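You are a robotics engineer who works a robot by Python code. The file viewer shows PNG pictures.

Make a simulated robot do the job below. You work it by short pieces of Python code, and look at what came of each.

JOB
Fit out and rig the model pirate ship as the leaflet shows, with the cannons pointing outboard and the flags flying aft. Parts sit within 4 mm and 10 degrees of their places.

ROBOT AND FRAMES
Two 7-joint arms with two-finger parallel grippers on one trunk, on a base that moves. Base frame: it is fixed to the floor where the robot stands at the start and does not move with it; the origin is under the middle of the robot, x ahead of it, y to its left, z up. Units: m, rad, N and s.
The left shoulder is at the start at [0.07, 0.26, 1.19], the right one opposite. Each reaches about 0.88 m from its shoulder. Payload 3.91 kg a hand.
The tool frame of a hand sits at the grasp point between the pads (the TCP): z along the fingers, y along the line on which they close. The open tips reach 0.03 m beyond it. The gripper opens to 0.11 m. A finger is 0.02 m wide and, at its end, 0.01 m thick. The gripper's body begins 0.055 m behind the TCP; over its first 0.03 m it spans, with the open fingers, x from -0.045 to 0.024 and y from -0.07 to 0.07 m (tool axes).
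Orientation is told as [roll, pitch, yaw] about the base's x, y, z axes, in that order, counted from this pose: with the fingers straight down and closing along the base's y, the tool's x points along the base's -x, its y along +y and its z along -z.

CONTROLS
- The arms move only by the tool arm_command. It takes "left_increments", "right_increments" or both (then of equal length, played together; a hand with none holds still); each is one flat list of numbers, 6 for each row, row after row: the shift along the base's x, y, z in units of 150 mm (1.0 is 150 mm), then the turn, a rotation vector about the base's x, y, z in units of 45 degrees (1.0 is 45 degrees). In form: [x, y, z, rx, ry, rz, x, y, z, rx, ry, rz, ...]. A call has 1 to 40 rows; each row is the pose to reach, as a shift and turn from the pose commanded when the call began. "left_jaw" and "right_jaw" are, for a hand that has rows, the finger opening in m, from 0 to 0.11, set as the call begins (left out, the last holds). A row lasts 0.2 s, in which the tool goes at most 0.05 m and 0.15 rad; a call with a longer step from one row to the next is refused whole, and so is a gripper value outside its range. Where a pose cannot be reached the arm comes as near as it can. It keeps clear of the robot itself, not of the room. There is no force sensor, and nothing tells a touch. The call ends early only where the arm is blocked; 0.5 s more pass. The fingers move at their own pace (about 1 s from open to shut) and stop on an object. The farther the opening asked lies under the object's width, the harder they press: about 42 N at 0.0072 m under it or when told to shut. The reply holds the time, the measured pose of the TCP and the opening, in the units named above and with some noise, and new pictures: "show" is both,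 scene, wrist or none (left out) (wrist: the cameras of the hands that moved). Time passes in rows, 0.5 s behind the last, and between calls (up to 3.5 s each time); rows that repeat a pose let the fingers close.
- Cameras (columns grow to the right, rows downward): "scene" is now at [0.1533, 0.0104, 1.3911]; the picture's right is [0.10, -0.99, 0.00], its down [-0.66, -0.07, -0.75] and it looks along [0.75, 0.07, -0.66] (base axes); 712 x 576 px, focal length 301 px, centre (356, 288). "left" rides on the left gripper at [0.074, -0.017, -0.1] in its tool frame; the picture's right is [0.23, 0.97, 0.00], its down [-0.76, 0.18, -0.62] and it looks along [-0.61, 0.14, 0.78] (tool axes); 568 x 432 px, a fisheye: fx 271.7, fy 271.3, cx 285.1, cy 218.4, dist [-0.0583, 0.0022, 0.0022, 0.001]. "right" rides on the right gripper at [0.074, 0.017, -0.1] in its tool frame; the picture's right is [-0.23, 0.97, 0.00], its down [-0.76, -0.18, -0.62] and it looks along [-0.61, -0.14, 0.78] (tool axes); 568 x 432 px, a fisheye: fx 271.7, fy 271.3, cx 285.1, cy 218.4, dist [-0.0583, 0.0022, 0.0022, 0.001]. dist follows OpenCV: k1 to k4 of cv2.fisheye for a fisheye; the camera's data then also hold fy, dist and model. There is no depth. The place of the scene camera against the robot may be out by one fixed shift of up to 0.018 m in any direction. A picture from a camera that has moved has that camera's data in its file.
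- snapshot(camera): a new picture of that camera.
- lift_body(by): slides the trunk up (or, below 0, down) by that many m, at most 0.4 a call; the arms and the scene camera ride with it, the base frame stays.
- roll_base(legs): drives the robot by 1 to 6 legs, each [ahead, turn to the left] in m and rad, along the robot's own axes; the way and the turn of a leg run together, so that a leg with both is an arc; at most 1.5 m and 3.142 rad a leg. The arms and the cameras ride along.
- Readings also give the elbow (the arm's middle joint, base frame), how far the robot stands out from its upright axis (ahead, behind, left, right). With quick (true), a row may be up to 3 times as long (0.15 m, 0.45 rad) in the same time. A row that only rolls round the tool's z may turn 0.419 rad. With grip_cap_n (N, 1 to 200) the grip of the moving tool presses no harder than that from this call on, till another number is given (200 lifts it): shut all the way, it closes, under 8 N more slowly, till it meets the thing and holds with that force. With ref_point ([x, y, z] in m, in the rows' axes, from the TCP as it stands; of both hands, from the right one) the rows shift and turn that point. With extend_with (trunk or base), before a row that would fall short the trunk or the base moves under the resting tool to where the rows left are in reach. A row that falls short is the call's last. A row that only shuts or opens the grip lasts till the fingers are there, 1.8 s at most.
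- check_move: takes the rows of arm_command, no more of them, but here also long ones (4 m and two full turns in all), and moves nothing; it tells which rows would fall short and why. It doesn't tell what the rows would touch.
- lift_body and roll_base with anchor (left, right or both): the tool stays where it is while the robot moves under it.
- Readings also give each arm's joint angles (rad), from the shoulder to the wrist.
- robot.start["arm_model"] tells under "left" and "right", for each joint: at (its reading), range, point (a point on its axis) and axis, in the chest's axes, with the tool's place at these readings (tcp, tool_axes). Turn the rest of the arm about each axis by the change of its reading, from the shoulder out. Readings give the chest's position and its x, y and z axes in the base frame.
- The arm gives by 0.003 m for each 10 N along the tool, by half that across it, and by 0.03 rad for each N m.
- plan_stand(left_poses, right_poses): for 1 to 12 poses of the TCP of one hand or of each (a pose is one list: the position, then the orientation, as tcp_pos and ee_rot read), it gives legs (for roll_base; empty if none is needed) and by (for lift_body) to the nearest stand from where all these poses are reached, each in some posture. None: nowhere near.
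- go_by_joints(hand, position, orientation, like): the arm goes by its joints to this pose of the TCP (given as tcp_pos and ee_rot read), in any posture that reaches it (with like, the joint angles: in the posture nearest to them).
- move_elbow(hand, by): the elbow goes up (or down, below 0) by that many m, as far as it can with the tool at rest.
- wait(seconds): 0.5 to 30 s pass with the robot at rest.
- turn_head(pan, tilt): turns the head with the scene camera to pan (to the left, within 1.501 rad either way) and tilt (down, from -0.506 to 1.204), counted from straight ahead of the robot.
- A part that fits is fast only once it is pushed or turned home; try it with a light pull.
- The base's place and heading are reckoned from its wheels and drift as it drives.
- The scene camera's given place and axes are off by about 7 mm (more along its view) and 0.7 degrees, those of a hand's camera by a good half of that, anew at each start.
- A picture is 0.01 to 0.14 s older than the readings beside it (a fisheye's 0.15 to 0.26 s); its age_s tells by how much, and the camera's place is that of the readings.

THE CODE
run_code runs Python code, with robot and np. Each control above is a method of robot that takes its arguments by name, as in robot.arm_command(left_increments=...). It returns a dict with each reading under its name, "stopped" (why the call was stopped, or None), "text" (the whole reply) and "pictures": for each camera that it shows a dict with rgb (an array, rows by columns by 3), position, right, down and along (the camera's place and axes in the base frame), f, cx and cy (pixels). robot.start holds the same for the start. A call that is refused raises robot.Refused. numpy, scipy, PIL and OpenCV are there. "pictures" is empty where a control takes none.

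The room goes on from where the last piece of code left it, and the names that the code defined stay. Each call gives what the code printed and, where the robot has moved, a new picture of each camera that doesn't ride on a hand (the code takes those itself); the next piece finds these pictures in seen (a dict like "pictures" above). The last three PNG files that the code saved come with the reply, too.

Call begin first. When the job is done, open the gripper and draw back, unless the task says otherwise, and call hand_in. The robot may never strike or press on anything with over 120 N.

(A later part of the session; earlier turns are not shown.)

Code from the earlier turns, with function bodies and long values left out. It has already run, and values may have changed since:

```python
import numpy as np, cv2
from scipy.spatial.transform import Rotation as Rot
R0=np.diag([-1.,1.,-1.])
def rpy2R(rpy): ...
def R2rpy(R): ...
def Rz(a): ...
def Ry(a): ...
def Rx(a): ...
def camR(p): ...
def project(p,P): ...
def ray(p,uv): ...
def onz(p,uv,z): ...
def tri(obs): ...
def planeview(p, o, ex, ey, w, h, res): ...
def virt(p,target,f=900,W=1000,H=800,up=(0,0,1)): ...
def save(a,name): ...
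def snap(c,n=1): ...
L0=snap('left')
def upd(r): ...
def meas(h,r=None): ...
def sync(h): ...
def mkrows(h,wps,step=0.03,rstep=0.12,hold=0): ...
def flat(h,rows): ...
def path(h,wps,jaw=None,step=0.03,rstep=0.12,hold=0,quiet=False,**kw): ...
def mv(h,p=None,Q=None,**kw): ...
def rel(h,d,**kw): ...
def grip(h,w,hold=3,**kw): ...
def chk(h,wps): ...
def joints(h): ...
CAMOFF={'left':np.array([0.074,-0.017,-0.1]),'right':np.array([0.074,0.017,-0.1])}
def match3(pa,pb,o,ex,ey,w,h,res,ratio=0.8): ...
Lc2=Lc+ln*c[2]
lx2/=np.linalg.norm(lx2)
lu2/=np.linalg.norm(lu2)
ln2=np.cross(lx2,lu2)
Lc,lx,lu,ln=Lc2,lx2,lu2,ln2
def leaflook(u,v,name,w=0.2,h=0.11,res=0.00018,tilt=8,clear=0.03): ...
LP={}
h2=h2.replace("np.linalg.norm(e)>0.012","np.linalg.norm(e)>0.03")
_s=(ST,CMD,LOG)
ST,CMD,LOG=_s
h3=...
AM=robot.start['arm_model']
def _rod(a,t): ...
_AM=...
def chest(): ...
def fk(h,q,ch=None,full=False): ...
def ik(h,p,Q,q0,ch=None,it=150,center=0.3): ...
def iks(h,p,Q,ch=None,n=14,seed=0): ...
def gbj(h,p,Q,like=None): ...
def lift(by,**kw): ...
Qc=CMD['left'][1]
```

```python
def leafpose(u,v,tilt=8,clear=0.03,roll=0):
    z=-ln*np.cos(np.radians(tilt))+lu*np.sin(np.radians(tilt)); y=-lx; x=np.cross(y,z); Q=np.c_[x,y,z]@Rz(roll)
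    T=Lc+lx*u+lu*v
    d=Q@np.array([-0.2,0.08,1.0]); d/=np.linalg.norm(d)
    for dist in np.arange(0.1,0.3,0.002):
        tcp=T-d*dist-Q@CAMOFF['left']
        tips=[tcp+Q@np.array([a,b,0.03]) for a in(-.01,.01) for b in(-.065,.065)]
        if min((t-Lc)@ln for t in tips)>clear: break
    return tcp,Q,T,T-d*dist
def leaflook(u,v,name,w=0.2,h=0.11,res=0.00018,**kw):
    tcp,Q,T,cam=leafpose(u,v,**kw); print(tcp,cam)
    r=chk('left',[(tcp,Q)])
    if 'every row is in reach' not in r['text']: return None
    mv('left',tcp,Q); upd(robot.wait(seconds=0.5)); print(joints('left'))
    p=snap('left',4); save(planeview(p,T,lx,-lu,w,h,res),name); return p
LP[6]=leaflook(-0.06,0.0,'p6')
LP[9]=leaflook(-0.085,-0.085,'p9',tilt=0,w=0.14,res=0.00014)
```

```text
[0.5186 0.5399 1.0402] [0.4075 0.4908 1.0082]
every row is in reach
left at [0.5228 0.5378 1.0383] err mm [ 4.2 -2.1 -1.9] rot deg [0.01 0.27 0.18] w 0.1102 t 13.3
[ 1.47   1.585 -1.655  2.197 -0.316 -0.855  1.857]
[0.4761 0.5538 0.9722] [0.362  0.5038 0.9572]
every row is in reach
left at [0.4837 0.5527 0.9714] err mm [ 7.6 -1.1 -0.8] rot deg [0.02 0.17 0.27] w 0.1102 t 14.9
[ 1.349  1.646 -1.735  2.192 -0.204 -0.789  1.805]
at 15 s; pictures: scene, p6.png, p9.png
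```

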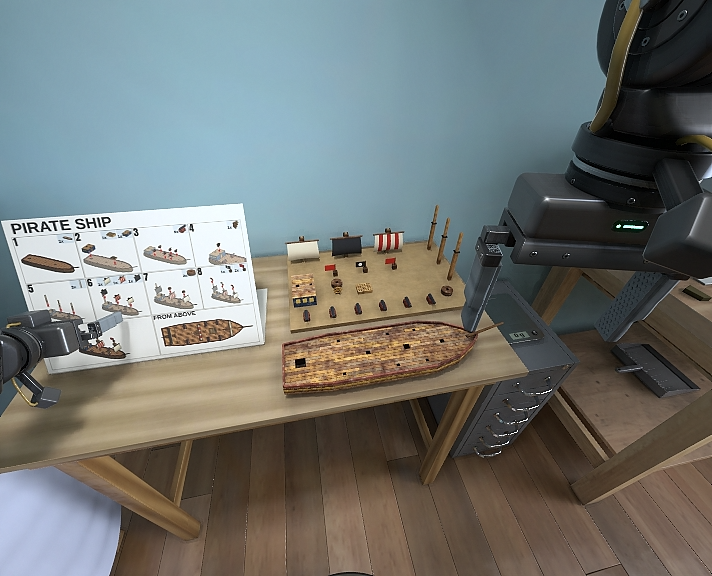

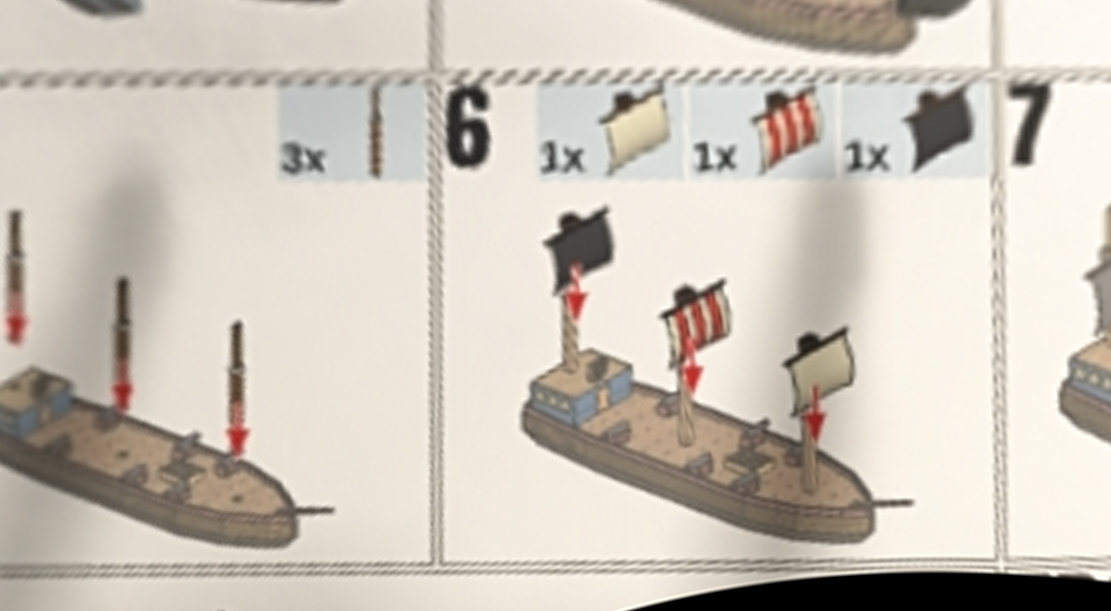

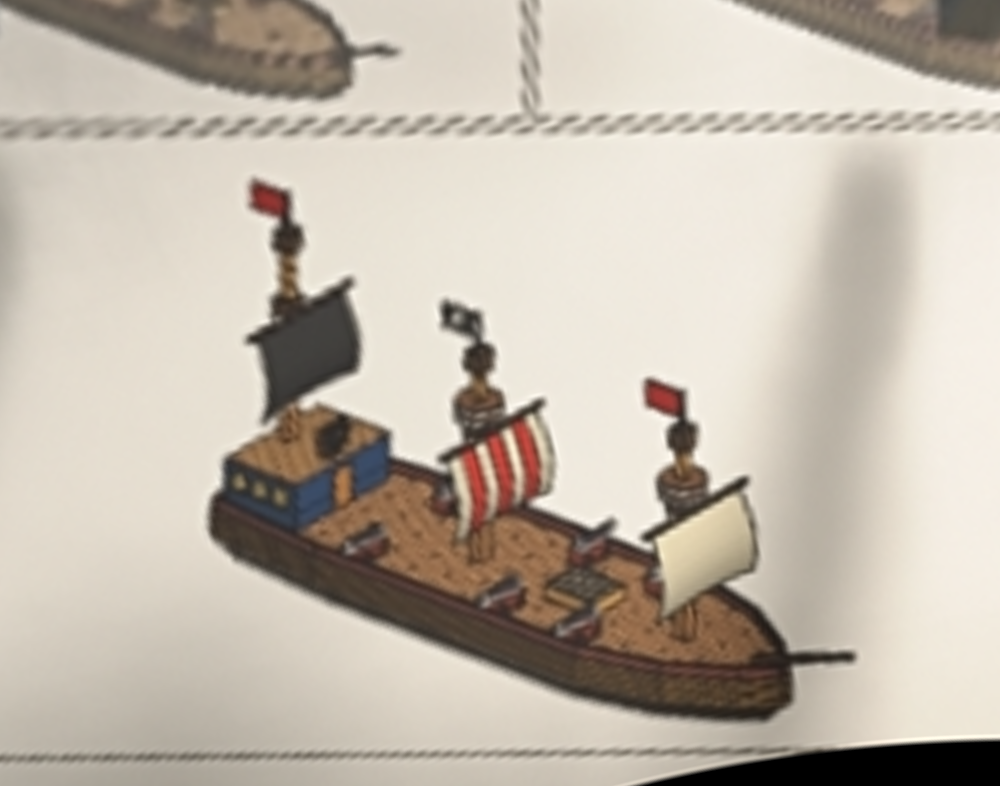

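```python
print(meas('left')[0]-CMD['left'][0]); sync('left')
LP[10]=leaflook(0.085,-0.09,'p10',tilt=0,w=0.22,res=0.00016)
print(meas('left')[0]-CMD['left'][0]); sync('left')
LP[8]=leaflook(0.10,0.0,'p8',tilt=4,w=0.22,res=0.00016)
print(meas('left')[0]-CMD['left'][0]); sync('left')
```

```text
[ 0.0076 -0.0011 -0.0006]
[0.5202 0.3897 0.967 ] [0.406  0.3396 0.952 ]
every row is in reach
left at [0.515  0.3933 0.9678] err mm [-5.2  3.6  0.8] rot deg [-0.55 -0.1  -0.82] w 0.1102 t 20.0
[-0.955  2.529  0.155  2.36  -0.297 -1.251  2.936]
[-0.0051  0.0032  0.0008]
[0.5646 0.3865 1.0423] [0.4517 0.3369 1.0188]
left hand would fall short: row 1, 2 (row 1: joint 2, 7 at its end (1 is at the shoulder); short by 0.046 m and 0.035 rad; another posture of the arm reaches the last pose; with extend_with the robot looks for a place from which the rows are in reach)
[0. 0. 0.]
at 21 s; pictures: scene, p10.png
```

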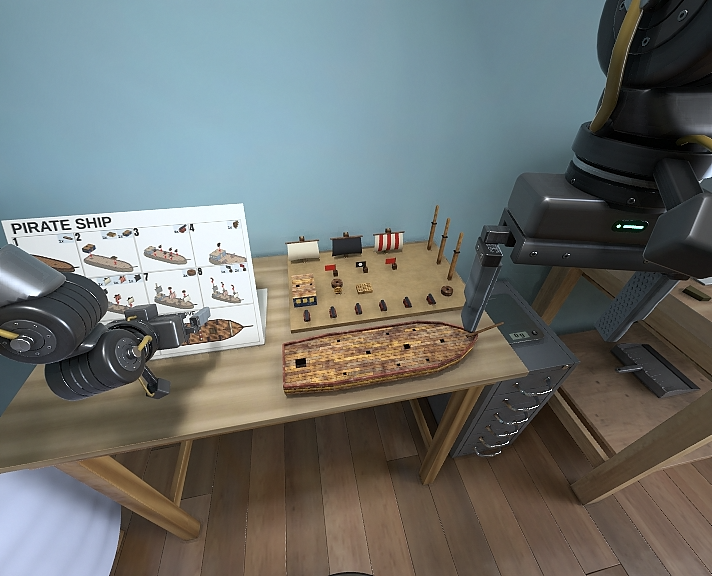

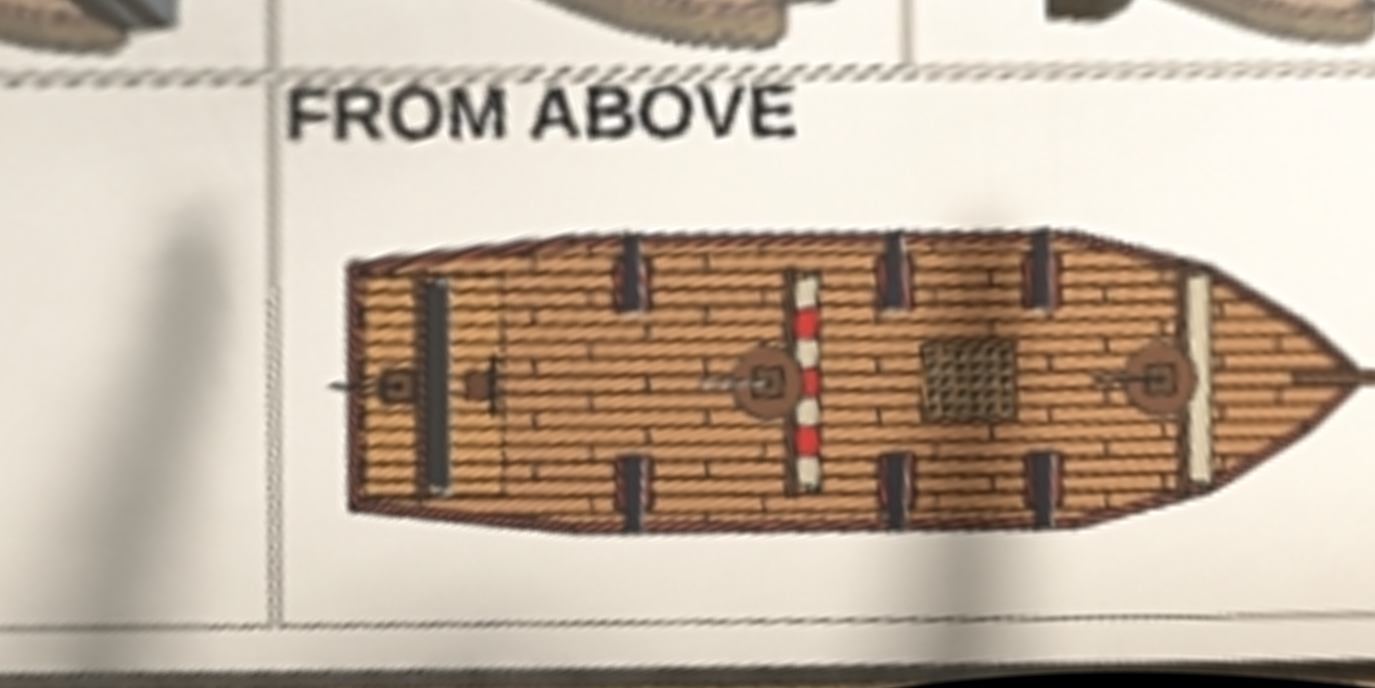

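```python
mv('left',CMD['left'][0]+ln*0.05+[0,0.08,0.05]); print(joints('left'))
c,C=chest()
def bestm(h,p,Q,dz=0,dx=0):
    o=iks(h,p,Q,(c+[dx,0,dz],C),n=6)
    return o[0] if o else None
for h,ps in [('right',[(0.5,0.15,0.9),(0.52,-0.15,0.9),(0.75,-0.28,0.95),(0.8,0.0,0.95),(0.52,0,1.1)]),('left',[(0.5,0.15,0.9),(0.52,-0.15,0.9),(0.8,0.15,0.95)])]:
  for p in ps:
    for dz in [0,0.12]:
      print(h,p,dz,[ (lambda o: None if o is None else (y,round(float(o[1]),2),round(float(o[0][6]),1)))(bestm(h,p,Rz(y)@R0,dz)) for y in (-90,0,90,180)])
```

```text
left at [0.473  0.4594 1.0443] err mm [-0.3 -1.5  1.8] rot deg [0.51 0.2  0.49] w 0.1102 t 21.9
[-0.426  2.068  0.03   2.473 -0.456 -1.018  2.56 ]
right (0.5, 0.15, 0.9) 0 [None, None, None, None]
right (0.5, 0.15, 0.9) 0.12 [None, None, None, None]
right (0.52, -0.15, 0.9) 0 [(-90, 0.4, -1.7), (0, 0.03, 3.0), (90, 0.4, 1.4), (180, 0.4, -0.1)]
right (0.52, -0.15, 0.9) 0.12 [(-90, 0.41, -1.8), (0, 0.19, 2.8), (90, 0.41, 1.3), (180, 0.41, -0.3)]
right (0.75, -0.28, 0.95) 0 [(-90, 0.23, 1.7), None, (90, 0.25, -1.3), (180, 0.29, 2.7)]
right (0.75, -0.28, 0.95) 0.12 [None, None, None, None]
right (0.8, 0.0, 0.95) 0 [None, None, None, None]
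right (0.8, 0.0, 0.95) 0.12 [None, None, None, None]
right (0.52, 0, 1.1) 0 [(-90, 0.32, -1.5), (0, 0.08, -2.9), None, (180, 0.32, 0.0)]
right (0.52, 0, 1.1) 0.12 [(-90, 0.33, -1.5), (0, 0.06, -2.9), (90, 0.33, 1.6), (180, 0.33, 0.1)]
left (0.5, 0.15, 0.9) 0 [(-90, 0.4, 1.5), None, (90, 0.41, -1.6), (180, 0.4, -0.1)]
left (0.5, 0.15, 0.9) 0.12 [(-90, 0.41, 1.4), (0, 0.13, 2.9), (90, 0.41, -1.8), (180, 0.41, -0.2)]
left (0.52, -0.15, 0.9) 0 [None, None, None, None]
left (0.52, -0.15, 0.9) 0.12 [None, None, None, None]
left (0.8, 0.15, 0.95) 0 [None, None, None, None]
left (0.8, 0.15, 0.95) 0.12 [None, None, None, None]
at 22 s; pictures: scene
```

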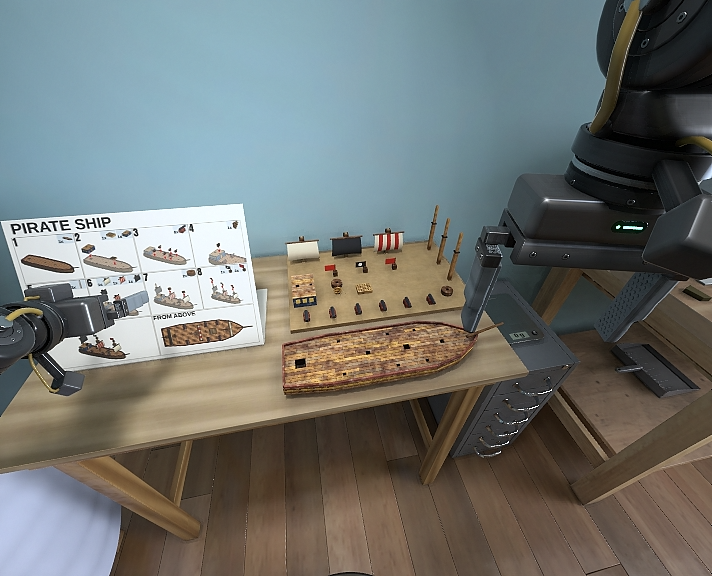

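```python
from scipy.optimize import minimize
def maxmargin(h,p,zdir=(0,0,-1),ch=None,q0=None,n=3):
    rng=_AM[h]['rng']; zdir=np.array(zdir,float); best=None; rs=np.random.RandomState(1)
    a=np.cross(zdir,[0.3,0.9,0.1]); a/=np.linalg.norm(a); b=np.cross(zdir,a)
    starts=[np.array([1.6,0.6,-1.5,1.8,-1.0,0.3]),np.array([0.8,0.4,-0.5,1.5,-0.5,-0.5]),np.array([1.5,0.2,-2.0,1.2,-1.0,0.8]),np.array([1.2,0.1,1.0,1.5,0.8,-0.5])][:n]
    if q0 is not None: starts=[np.array(q0[:6])]+starts
    for s in starts:
        def eq(x):
            pp,Q=fk(h,np.r_[x[:6],0],ch); return np.r_[pp-p,0.2*(Q[:,2]@a),0.2*(Q[:,2]@b)]
        r=minimize(lambda x:-x[6],np.r_[s,0],jac=lambda x:np.r_[np.zeros(6),-1],method='SLSQP',constraints=[dict(type='eq',fun=eq),dict(type='ineq',fun=lambda x:np.r_[x[:6]-rng[:6,0]-x[6],rng[:6,1]-x[:6]-x[6]])],options=dict(maxiter=40))
        if np.linalg.norm(eq(r.x))<1e-3 and fk(h,np.r_[r.x[:6],0],ch)[1][:,2]@zdir>0.9 and (best is None or r.x[6]>best[6]): best=r.x
    return best
import time; t0=time.time()
I=(np.zeros(3),np.eye(3))
ys=np.arange(-0.4,0.21,0.1)
for z in [-0.1,-0.2,-0.3,-0.4]:
    print('z',z,'y',ys)
    for x in [0.25,0.35,0.45,0.55,0.65,0.7]:
        print(x,[ (lambda b: None if b is None else round(float(b[6]),2))(maxmargin('right',np.array([x,y,z]),ch=I,n=2)) for y in ys])
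print(time.time()-t0)
```

```text
z -0.1 y [-0.4 -0.3 -0.2 -0.1 -0.   0.1  0.2]
0.25 [-0.19, -0.26, -0.22, -0.07, 0.16, 0.12, -0.12]
0.35 [0.13, 0.04, 0.06, 0.18, 0.41, 0.17, -0.11]
0.45 [0.17, 0.3, 0.41, 0.49, 0.4, 0.15, -0.19]
0.55 [0.19, 0.27, 0.34, 0.4, 0.29, -0.02, -0.27]
0.65 [0.09, 0.18, 0.23, 0.22, -0.06, -0.4, None]
0.7 [-0.41, -0.23, -0.18, -0.26, -0.44, None, None]
z -0.2 y [-0.4 -0.3 -0.2 -0.1 -0.   0.1  0.2]
0.25 [-0.24, -0.33, -0.29, -0.12, 0.12, 0.01, -0.21]
0.35 [0.09, -0.0, 0.02, 0.14, 0.35, 0.12, -0.14]
0.45 [0.24, 0.34, 0.38, 0.48, 0.38, 0.14, -0.19]
0.55 [0.27, 0.33, 0.38, 0.42, 0.31, 0.02, -0.32]
0.65 [0.23, 0.28, 0.31, 0.31, 0.07, -0.39, None]
0.7 [-0.15, 0.11, 0.11, -0.11, -0.41, None, None]
z -0.3 y [-0.4 -0.3 -0.2 -0.1 -0.   0.1  0.2]
0.25 [-0.13, -0.23, -0.2, -0.05, 0.15, -0.02, -0.24]
0.35 [0.17, 0.07, 0.08, 0.21, 0.31, 0.1, -0.16]
0.45 [0.32, 0.37, 0.41, 0.45, 0.36, 0.13, -0.21]
0.55 [0.35, 0.38, 0.41, 0.43, 0.31, 0.01, -0.35]
0.65 [0.32, 0.35, 0.36, 0.35, 0.06, -3287898087346.22, None]
0.7 [-0.06, 0.21, 0.17, -0.11, -0.59, None, None]
z -0.4 y [-0.4 -0.3 -0.2 -0.1 -0.   0.1  0.2]
0.25 [0.09, -0.02, -0.0, 0.13, 0.16, -0.0, -0.21]
0.35 [0.35, 0.25, 0.26, 0.38, 0.3, 0.1, -0.16]
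0.45 [0.43, 0.43, 0.43, 0.44, 0.34, 0.11, -0.29]
0.55 [0.44, 0.44, 0.44, 0.44, 0.29, -0.07, None]
0.65 [0.4, 0.41, 0.41, 0.29, -0.2, None, None]
0.7 [-0.25, -0.05, -0.1, -0.41, None, None, None]
26.684815168380737
at 22 s; pictures: none, as the robot has not moved
```

```python
sync('left')
Qn=Rz(10)@Ry(-35)@R0
r=chk('left',[((0.50,0.47,1.12),Rz(10)@Ry(-55)@R0),((0.52,0.45,1.26),Qn)])
if 'every row' in r['text']:
    path('left',[((0.50,0.47,1.12),Rz(10)@Ry(-55)@R0),((0.52,0.45,1.26),Qn)]); print(joints('left'))
for o in iks('left',(0.5,0.15,1.25),Rz(-90)@R0): print(o)
for o in iks('right',(0.48,-0.15,1.2),Rz(180)@R0): print(o)
```

```text
every row is in reach
left at [0.5203 0.4469 1.261 ] err mm [ 0.3 -3.1  1. ] rot deg [0.19 0.02 0.04] w 0.1102 t 24.0
[-0.175  2.382  0.457  1.902 -1.018  0.3    2.63 ]
(array([ 2.6014,  0.172 , -2.2532,  1.5725, -1.1644,  1.0056,  1.2476]), np.float64(0.30168835060500543), array([0.281 , 0.3014, 1.5044]))
(array([ 2.483 ,  0.2181, -2.027 ,  1.5061, -1.4661,  0.8913,  1.1218]), np.float64(0.0), array([0.3109, 0.315 , 1.4798]))
(array([ 2.529 ,  0.2675, -2.1478,  1.775 , -1.1205,  0.8417, -0.1426]), np.float64(0.34558992603422833), array([ 0.298 , -0.3349,  1.4858]))
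at 24 s; pictures: scene
```

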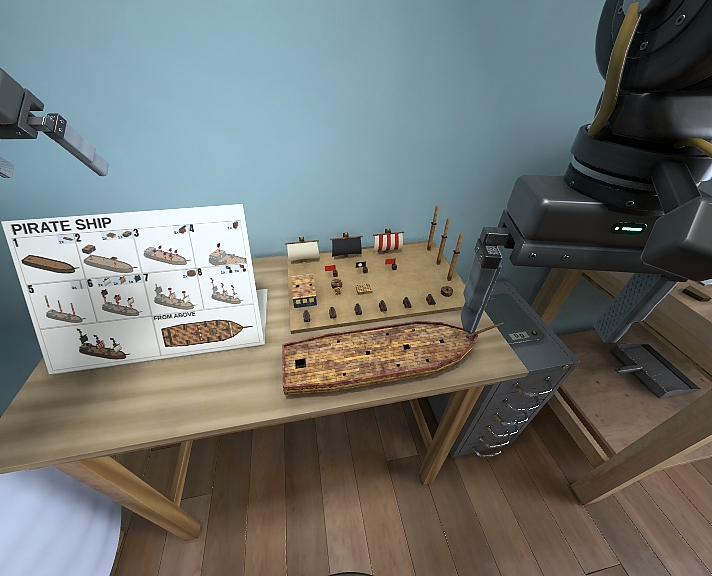

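```python
gbj('left',(0.52,0.2,1.25),Rz(-90)@R0,like=[2.6,0.2,-2.25,1.57,-1.16,1.0,1.25])
gbj('right',(0.50,-0.2,1.22),Rz(90)@R0,like=[2.529,0.2675,-2.1478,1.775,-1.12,0.84,1.4])
upd(robot.wait(seconds=0.5))
save(snap('left',2),'left');save(snap('right',2),'right')
```

```text
left gbj None [0.5203 0.2008 1.25  ] [ 2.58   0.223 -2.318  1.501 -1.258  0.993  1.054]
right gbj None [ 0.5    -0.2003  1.2191] [ 2.552  0.312 -2.224  1.672 -1.225  0.885  1.201]
at 36 s; pictures: scene, left.png, right.png
```

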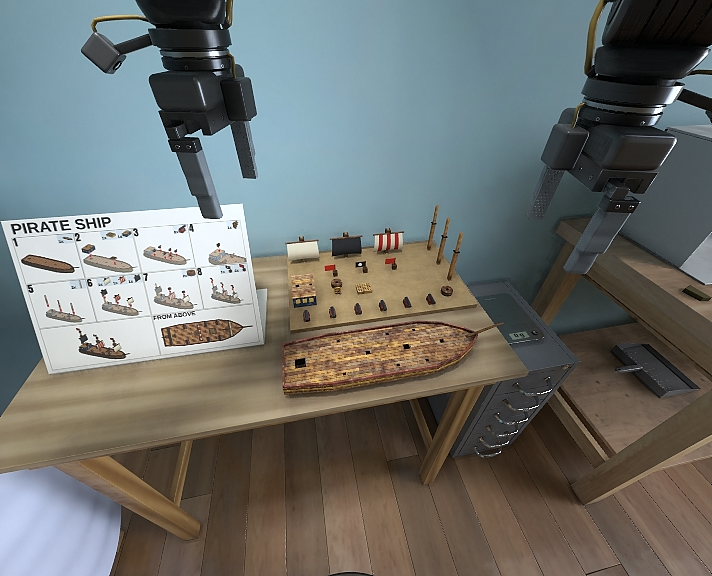

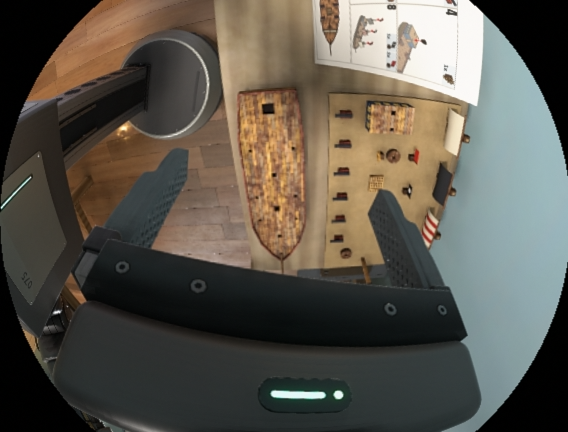

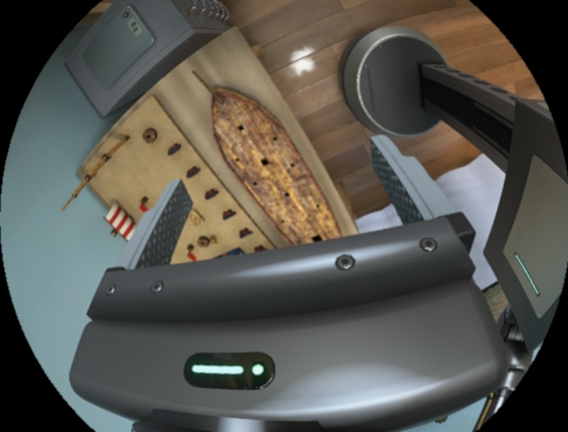

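```python
L2=snap('left',3);R2=snap('right',3);S2=snap('scene',3)
def ortho(p,cx,cy,z,w,h,res,grid=None,marks=()):
    # picture right = -y, picture up = +x
    A=planeview(p,(cx,cy,z),(0,-1,0),(-1,0,0),w,h,res)
    f=lambda x,y:((cy-y)/res+A.shape[1]/2,(cx-x)/res+A.shape[0]/2)
    if grid:
        for x in np.arange(np.ceil((cx-h/2)/grid),(cx+h/2)/grid)*grid:
            v=int(round(f(x,cy)[1])); cv2.putText(A,'%.3f'%x,(2,v-2),0,0.4,(0,255,255),1)
            cv2.line(A,(0,v),(12,v),(0,255,255),1)
            for y in np.arange(np.ceil((cy-w/2)/grid),(cy+w/2)/grid)*grid:
                u=int(round(f(x,y)[0])); cv2.drawMarker(A,(u,v),(0,255,255),cv2.MARKER_CROSS,5,1)
        for y in np.arange(np.ceil((cy-w/2)/grid),(cy+w/2)/grid)*grid:
            u=int(round(f(cx,y)[0])); cv2.putText(A,'%.3f'%y,(u-20,12),0,0.4,(0,255,255),1)
    for m in marks:
        u,v=f(m[0],m[1]); cv2.drawMarker(A,(int(round(u)),int(round(v))),(0,255,0),cv2.MARKER_CROSS,14,1)
    return A
save(ortho(L2,0.65,-0.03,0.855,0.75,0.6,0.0007,0.05),'oL');save(ortho(R2,0.65,-0.03,0.855,0.75,0.6,0.0007,0.05),'oR')
print(tri([(L2,(268,108)),(R2,(318,238)),(L0,(190,42))]))
print('mast far top',tri([(R2,(62,210)),(S2,(437,206))]))
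print('white sail hub',tri([(L2,(466,138)),(S2,(301.5,238))]))
```

```text
(array([0.5048, 0.1448, 0.8727]), [array([ 0.9, -0.4]), array([-0.3,  0.1]), array([-0.5, -1.4])])
mast far top (array([ 0.9996, -0.1449,  0.9847]), [array([ 0.3, -0.5]), array([-0.1, -0.5])])
white sail hub (array([0.8603, 0.2303, 0.942 ]), [array([-1.4, -3. ]), array([ 1.5, -1.7])])
at 36 s; pictures: oL.png, oR.png
```

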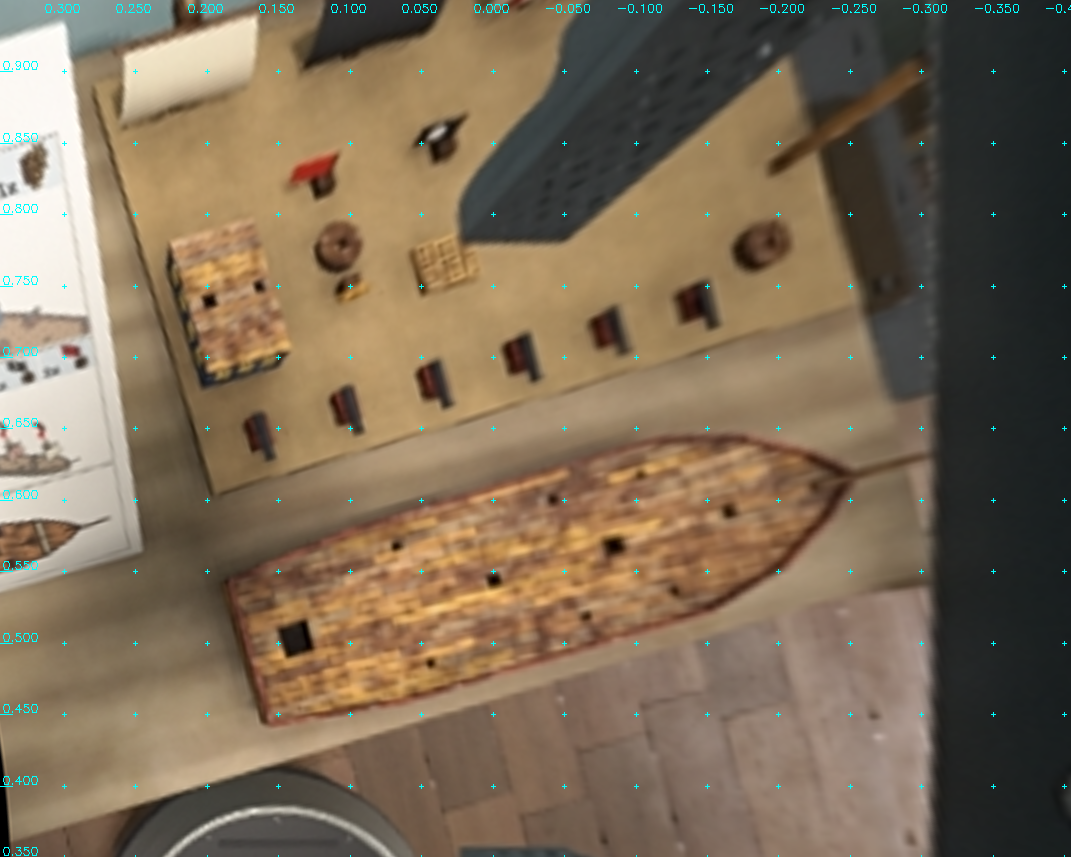

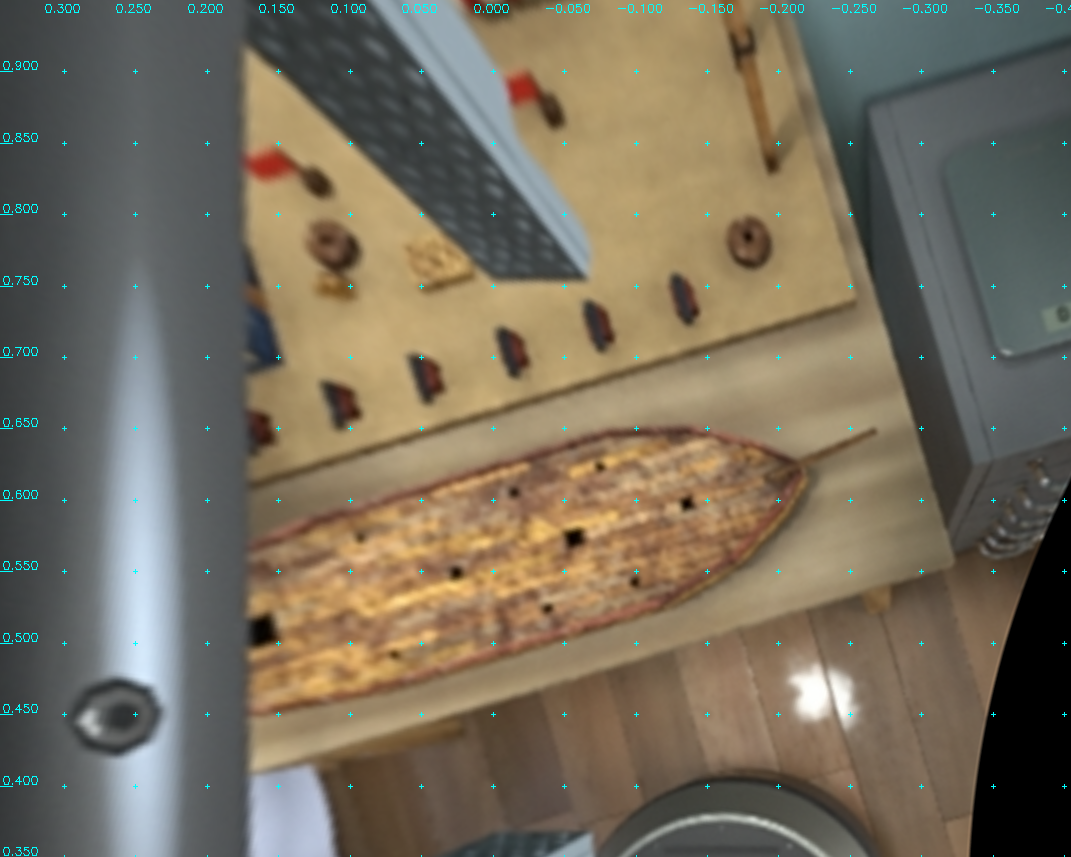

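```python
def roll(legs,**kw):
    r=upd(robot.roll_base(legs=[[float(a),float(b)] for a,b in legs],**kw)); sync('left'); sync('right'); print('roll',r['stopped'],r['robot x, y, heading'],r['left_tcp_pos'],r['right_tcp_pos']); return r
r=roll([[0,np.radians(-20)],[0.125,0],[0,np.radians(36.3)]])
print(r['text'])
```

```text
roll None [0.1164, -0.0425, 0.282] [0.5604, 0.2966, 1.2501] [0.6524, -0.092, 1.2197]
time_s: 40.1
left_tcp_pos: [0.5604, 0.2966, 1.2501]
left_ee_rot: [0.004, -0.002, -1.284]
left_gripper_width: 0.1102
left_joint angles: [2.588, 0.218, -2.337, 1.51, -1.229, 1.002, 1.07]
left_elbow: [0.2978, 0.3464, 1.498]
right_tcp_pos: [0.6524, -0.092, 1.2197]
right_ee_rot: [0.0, -0.001, 1.855]
right_gripper_width: 0.1099
right_joint angles: [2.552, 0.314, -2.22, 1.672, -1.227, 0.883, 1.201]
right_elbow: [0.4964, -0.2995, 1.4846]
trunk travel left (down, up): [-0.7, 0.24]
robot x, y, heading: [0.1164, -0.0425, 0.282]
stands out: [0.59, 0.284, 0.4, 0.43]
chest position: [0.1167, -0.0411, 1.1893]
chest axes: [[0.9601, 0.2798, -0.0003], [-0.2798, 0.9601, -0.0006], [0.0001, 0.0007, 1.0]]
head pan, tilt: [0.099, 0.724]
at 40 s; pictures: scene
```

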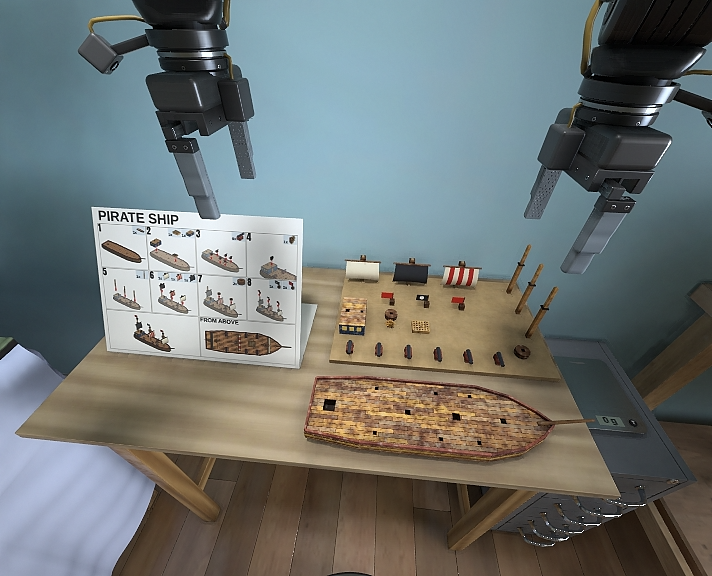

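```python
h4=r'''
WF={'R':Rz(-16.2),'t':np.zeros(3)}
CAL={'left':np.zeros(6),'right':np.zeros(6)}   # camera-frame correction: rotvec, shift
def meas(h,r=None):
    r=r or ST['last']
    return WF['R']@np.array(r[h+'_tcp_pos'],float)+WF['t'],WF['R']@rpy2R(r[h+'_ee_rot'])
def chest():
    r=ST['last']; return WF['R']@np.array(r['chest position'])+WF['t'],WF['R']@np.array(r['chest axes']).T
def flat(h,rows):
    p0,Q0=CMD[h]; B=WF['R'].T
    return [float(x) for p,Q in rows for x in list(B@(p-p0)/0.15)+list(B@Rot.from_matrix(Q@Q0.T).as_rotvec()/(np.pi/4))]
def gbj(h,p,Q,like=None):
    B=WF['R'].T
    a=dict(hand=h,position=[float(x) for x in B@(np.array(p)-WF['t'])],orientation=[float(x) for x in R2rpy(B@Q)])
    if like is not None: a['like']=[float(x) for x in like]
    r=upd(robot.go_by_joints(**a)); print(h,'gbj',r['stopped'],meas(h)[0],joints(h)); sync(h); return r
def setcam(p,cal=None):
    cal=CAL.get(p['name'],np.zeros(6)) if cal is None else cal
    Rn,tn=p['nom']; Rc=Rn@Rot.from_rotvec(cal[:3]).as_matrix()
    p['position']=tn+Rn@cal[3:6]; p['right'],p['down'],p['along']=Rc.T
    return p
def snap(c,n=3):
    ps=[robot.snapshot(camera=c)['pictures'][c] for i in range(n)]
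    p=dict(ps[-1]); p['name']=c
    if n>1: p['rgb']=np.clip(np.mean([q['rgb'].astype(float) for q in ps],0)+.5,0,255).astype(np.uint8)
    p['raw']=(camR(p),np.array(p['position']))
    p['nom']=(WF['R']@camR(p),WF['R']@np.array(p['position'])+WF['t'])
    if c!='scene': p['tool']=meas(c); p['w']=ST['last'][c+'_gripper_width']; p['q']=joints(c)
    return setcam(p)
def wait(s=0.5): return upd(robot.wait(seconds=s))
def perr(h,p,Q):
    a,A=meas(h); return a-p,np.degrees(Rot.from_matrix(A@Q.T).as_rotvec())
def goto(h,p,Q=None,via=(),n=0,tol=0.0003,rtol=0.25,quiet=False,check=True,**kw):
    sync(h); p=np.array(p,float); Q=CMD[h][1] if Q is None else Q
    wps=[(np.array(a,float),b) for a,b in via]+[(p,Q)]
    if check:
        rows=mkrows(h,wps,0.05,0.15)
        if len(rows)>40: rows=mkrows(h,wps,0.1,0.3)
        if len(rows)>1:
            t=robot.check_move(**{h+'_increments':flat(h,rows)})['text']
            if 'every row is in reach' not in t: raise RuntimeError('check: '+t)
    path(h,wps,quiet=True,hold=1,**kw)
    for i in range(n):
        e,er=perr(h,p,Q)
        if np.abs(e).max()<tol and np.abs(er).max()<rtol: break
        sync(h); path(h,[(p,Q)],quiet=True,hold=1)
    e,er=perr(h,p,Q)
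    if not quiet: print(h,'->',p,'err',np.round(e*1e3,1),np.round(er,2),'w',ST['last'][h+'_gripper_width'],'q',np.round(joints(h),2))
def D(yaw,tilt=0,side=0):
    # tool down; yaw: where the camera looks (0 ahead); tilt>0: fingers lean the way the camera looks
    return Rz(yaw)@Ry(-tilt)@Rx(side)@R0
'''
open('h4.py','w').write(h4); exec(h4)
wait(); print(meas('right'),meas('left'),chest())
goto('right',(0.55,-0.25,1.1),D(90))
for i in range(3):
    wait(); print(perr('right',np.array((0.55,-0.25,1.1)),D(90)),chest()[0])
goto('right',(0.53,-0.25,1.0),D(90))
wait(); print(perr('right',np.array((0.53,-0.25,1.0)),D(90)),chest()[0])
goto('right',(0.53,-0.25,1.0),D(90),n=2)
p=snap('right'); save(p,'right')
save(ortho(p,0.55,-0.2,0.875,0.5,0.3,0.0004,0.05),'oR')
```

```text
(array([ 0.5997, -0.2727,  1.2205]), array([[ 0.0015, -1.    , -0.    ],
       [-1.    , -0.0015,  0.001 ],
       [-0.001 ,  0.    , -1.    ]])) (array([0.6209, 0.128 , 1.2503]), array([[-0.0021,  1.    ,  0.002 ],
       [ 1.    ,  0.0021, -0.002 ],
       [-0.002 ,  0.002 , -1.    ]])) (array([ 0.1006, -0.0724,  1.1893]), array([[ 1.    , -0.0005,  0.0002],
       [ 0.0005,  1.    ,  0.0003],
       [-0.0002, -0.0002,  1.    ]]))
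right -> [ 0.55 -0.25  1.1 ] err [-0.1  0.4 -1.7] [ 0.06 -0.11  0.08] w 0.1099 q [ 2.36  0.41 -2.09  2.07 -1.08  0.55  1.61]
(array([ 0.0002,  0.0002, -0.0016]), array([0.0573, 0.    , 0.0837])) [ 0.1007 -0.0725  1.189 ]
(array([ 0.0002,  0.0003, -0.0017]), array([0.0573, 0.    , 0.0837])) [ 0.1007 -0.0725  1.189 ]
(array([ 0.0002,  0.0004, -0.0017]), array([0.0573, 0.    , 0.0837])) [ 0.1007 -0.0725  1.189 ]
right -> [ 0.53 -0.25  1.  ] err [0.2 1.2 3.1] [ 0.06 -0.11  0.08] w 0.1099 q [ 2.17  0.4  -2.14  2.2  -1.01  0.27  1.72]
(array([0.0006, 0.0011, 0.0031]), array([ 0.0574, -0.1145,  0.0836])) [ 0.1004 -0.0723  1.1892]
right -> [ 0.53 -0.25  1.  ] err [-1.1  1.5  0.9] [-0.34 -0.11 -0.43] w 0.1099 q [ 2.16  0.4  -2.13  2.21 -1.01  0.26  1.74]
at 47 s; pictures: scene, right.png, oR.png
```

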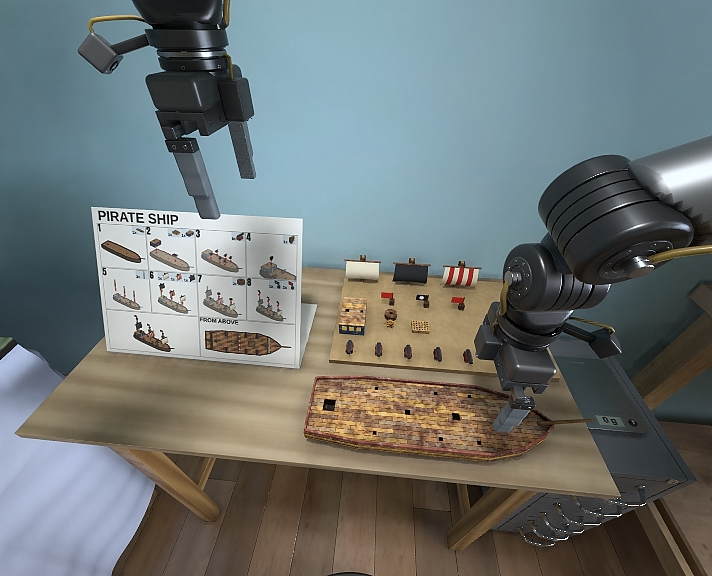

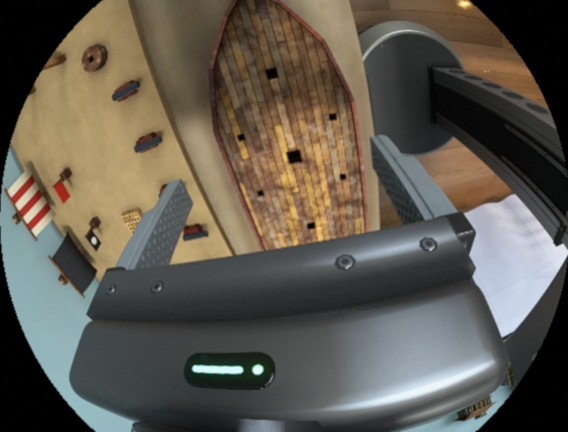

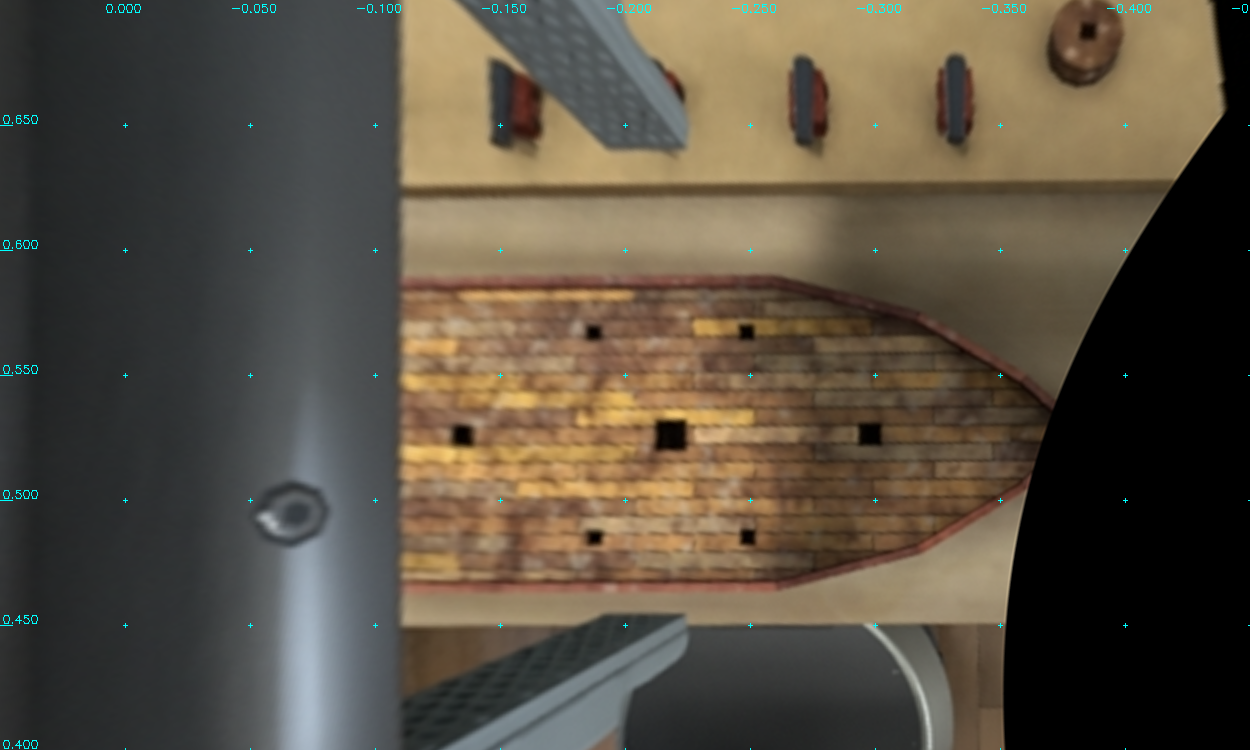

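```python
h='right'; sync(h); P0,Q0=CMD[h]
def show(tag):
    e,er=perr(h,P0,Q0); print(tag,'cmd',np.round((CMD[h][0]-P0)*1e3,1),'meas',np.round(e*1e3,1),np.round(er,2),joints(h),ST['last']['time_s'])
for i in range(2):
    mv(h,hold=5,quiet=True); show('hold')
for ax in range(3):
    for s in [1,1,1,-1,-1,-1]:
        d=np.zeros(3); d[ax]=s*0.001; rel(h,d,hold=1,quiet=True); show('step')
```

```text
hold cmd [0. 0. 0.] meas [ 0.  -0.3 -0.1] [0. 0. 0.] [ 2.164  0.396 -2.135  2.206 -1.014  0.264  1.735] 48.4
hold cmd [0. 0. 0.] meas [ 0.  -0.3  0. ] [0. 0. 0.] [ 2.164  0.396 -2.135  2.206 -1.014  0.264  1.735] 49.7
step cmd [1. 0. 0.] meas [-0.  -2.6 -1. ] [0. 0. 0.] [ 2.162  0.398 -2.136  2.206 -1.014  0.26   1.731] 50.2
step cmd [2. 0. 0.] meas [ 1.4 -2.2 -0.4] [0. 0. 0.] [ 2.162  0.398 -2.136  2.201 -1.016  0.264  1.728] 50.7
step cmd [3. 0. 0.] meas [ 2.9 -2.  -0.6] [-0.06  0.11  0.11] [ 2.164  0.398 -2.136  2.197 -1.016  0.267  1.723] 51.2
step cmd [2. 0. 0.] meas [ 1.6 -0.5  0.1] [-0.11  0.06  0.06] [ 2.164  0.396 -2.135  2.199 -1.016  0.267  1.73 ] 51.7
step cmd [1. 0. 0.] meas [-0.5 -1.   1. ] [-0.11  0.06  0.06] [ 2.166  0.398 -2.133  2.206 -1.016  0.267  1.733] 52.4
step cmd [0. 0. 0.] meas [-0.8 -1.2  1.3] [-0.11  0.06  0.06] [ 2.166  0.398 -2.133  2.21  -1.016  0.265  1.737] 52.9
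step cmd [0. 1. 0.] meas [-0.7 -1.3  1.3] [-0.11  0.06  0.06] [ 2.166  0.398 -2.131  2.21  -1.016  0.265  1.735] 53.4
step cmd [0. 2. 0.] meas [-1.6  0.1  1.8] [-0.11  0.06  0.06] [ 2.168  0.393 -2.129  2.208 -1.018  0.269  1.74 ] 54.0
step cmd [0. 3. 0.] meas [-1.7  2.8  0.2] [-0.11  0.06  0.06] [ 2.166  0.391 -2.128  2.206 -1.016  0.269  1.742] 54.5
step cmd [0. 2. 0.] meas [-1.1  0.6  0.7] [-0.11  0.06  0.06] [ 2.166  0.393 -2.128  2.206 -1.018  0.267  1.738] 55.0
step cmd [0. 1. 0.] meas [-1.7 -1.8  0.8] [-0.11  0.06  0.06] [ 2.166  0.4   -2.129  2.21  -1.018  0.265  1.737] 55.6
step cmd [0. 0. 0.] meas [-1.5 -1.7  0.7] [-0.11  0.06  0.06] [ 2.166  0.4   -2.131  2.21  -1.018  0.265  1.735] 56.0
step cmd [0. 0. 1.] meas [-0.1 -2.5 -0.1] [-0.11  0.06  0.06] [ 2.166  0.403 -2.131  2.21  -1.019  0.265  1.731] 56.7
step cmd [0. 0. 2.] meas [-0.5 -1.7  1.1] [-0.11  0.06  0.06] [ 2.178  0.394 -2.145  2.208 -1.004  0.271  1.735] 57.2
step cmd [0. 0. 3.] meas [-1.5 -1.9  3.2] [-0.11  0.06  0.06] [ 2.18   0.396 -2.143  2.211 -1.004  0.271  1.737] 57.8
step cmd [0. 0. 2.] meas [-1.4 -1.4  1.1] [-0.11  0.06  0.06] [ 2.178  0.396 -2.145  2.211 -1.004  0.269  1.735] 58.5
step cmd [0. 0. 1.] meas [-1.6 -1.8  0.7] [-0.11  0.06  0.06] [ 2.175  0.394 -2.147  2.21  -1.004  0.265  1.735] 59.0
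step cmd [0. 0. 0.] meas [-2.3 -2.8 -1.1] [-0.11  0.06  0.06] [ 2.171  0.394 -2.147  2.208 -1.004  0.264  1.733] 59.5
at 60 s; pictures: scene
```

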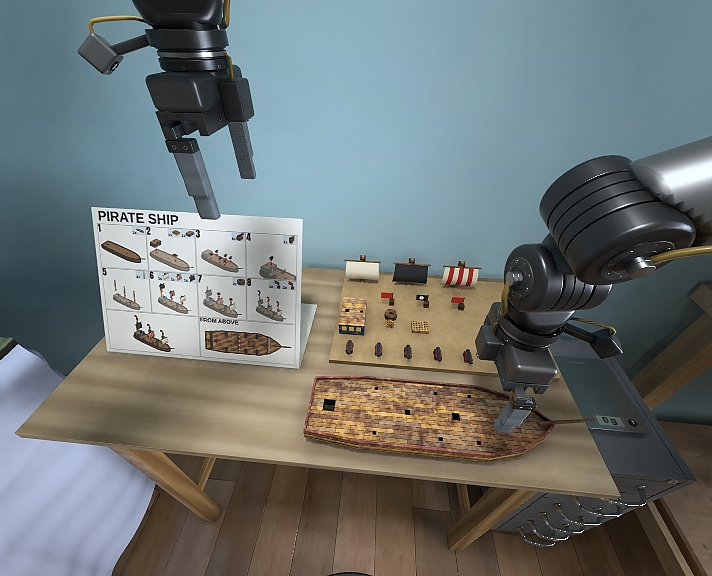

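```python
def gray(a): 
    g=cv2.cvtColor(a,cv2.COLOR_RGB2GRAY).astype(np.float32); return cv2.GaussianBlur(g,(0,0),1.5)-cv2.GaussianBlur(g,(0,0),12)
wait(); sync(h); P0,Q0=CMD[h]; ref=snap(h)
def orth0(p,pose): 
    q=dict(pose); q['rgb']=p['rgb']; return gray(ortho(q,0.525,-0.225,0.875,0.16,0.1,0.0003))
G0=orth0(ref,ref)
def eccs(G):
    Wm=np.eye(2,3,dtype=np.float32)
    cc,Wm=cv2.findTransformECC(G0,G,Wm,cv2.MOTION_AFFINE,(3,100,1e-6),None,1)
    c=np.array([G.shape[1]/2,G.shape[0]/2]); s=(Wm[:,:2]@c+Wm[:,2]-c)*0.3
    return np.round([s[1],s[0],(1/np.sqrt(np.linalg.det(Wm[:,:2]))-1)*225],2)
def show(tag):
    p=snap(h); e,er=perr(h,P0,Q0)
    print(tag,'cmd',np.round((CMD[h][0]-P0)*1e3,1),'meas',np.round(e*1e3,1),np.round(er,2),'cam',np.round((p['position']-ref['position'])*1e3,1),'img',eccs(orth0(p,ref)),'resid',eccs(orth0(p,p)))
for ax in range(3):
    for s in [1,1,1,-1,-1,-1]:
        d=np.zeros(3); d[ax]=s*0.001; rel(h,d,hold=3,quiet=True); show('step')
```

```text
step cmd [1. 0. 0.] meas [1.4 0.5 0.9] [0. 0. 0.] cam [-0.6 -0.8 -1.2] img [ 0.36 -1.2  -0.03] resid [ 1.09 -0.06  1.09]
step cmd [2. 0. 0.] meas [ 1.8 -0.3  0.7] [0. 0. 0.] cam [ 0.5 -0.  -1. ] img [ 1.44 -1.03 -0.1 ] resid [ 0.7  -0.73  0.78]
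Traceback (most recent call last):
  File "code19", line 18, in <module>
    d=np.zeros(3); d[ax]=s*0.001; rel(h,d,hold=3,quiet=True); show('step')
                                                              ~~~~^^^^^^^^
  File "code19", line 15, in show
    print(tag,'cmd',np.round((CMD[h][0]-P0)*1e3,1),'meas',np.round(e*1e3,1),np.round(er,2),'cam',np.round((p['position']-ref['position'])*1e3,1),'img',eccs(orth0(p,ref)),'resid',eccs(orth0(p,p)))
                                                                                                                                                       ~~~~^^^^^^^^^^^^^^
  File "code19", line 10, in eccs
    cc,Wm=cv2.findTransformECC(G0,G,Wm,cv2.MOTION_AFFINE,(3,100,1e-6),None,1)
          ~~~~~~~~~~~~~~~~~~~~^^^^^^^^^^^^^^^^^^^^^^^^^^^^^^^^^^^^^^^^^^^^^^^
cv2.error: OpenCV(4.12.0) /io/opencv/modules/video/src/ecc.cpp:589: error: (-7:Iterations do not converge) The algorithm stopped before its convergence. The correlation is going to be minimized. Images may be uncorrelated or non-overlapped in function 'findTransformECC'
at 63 s; pictures: scene
```

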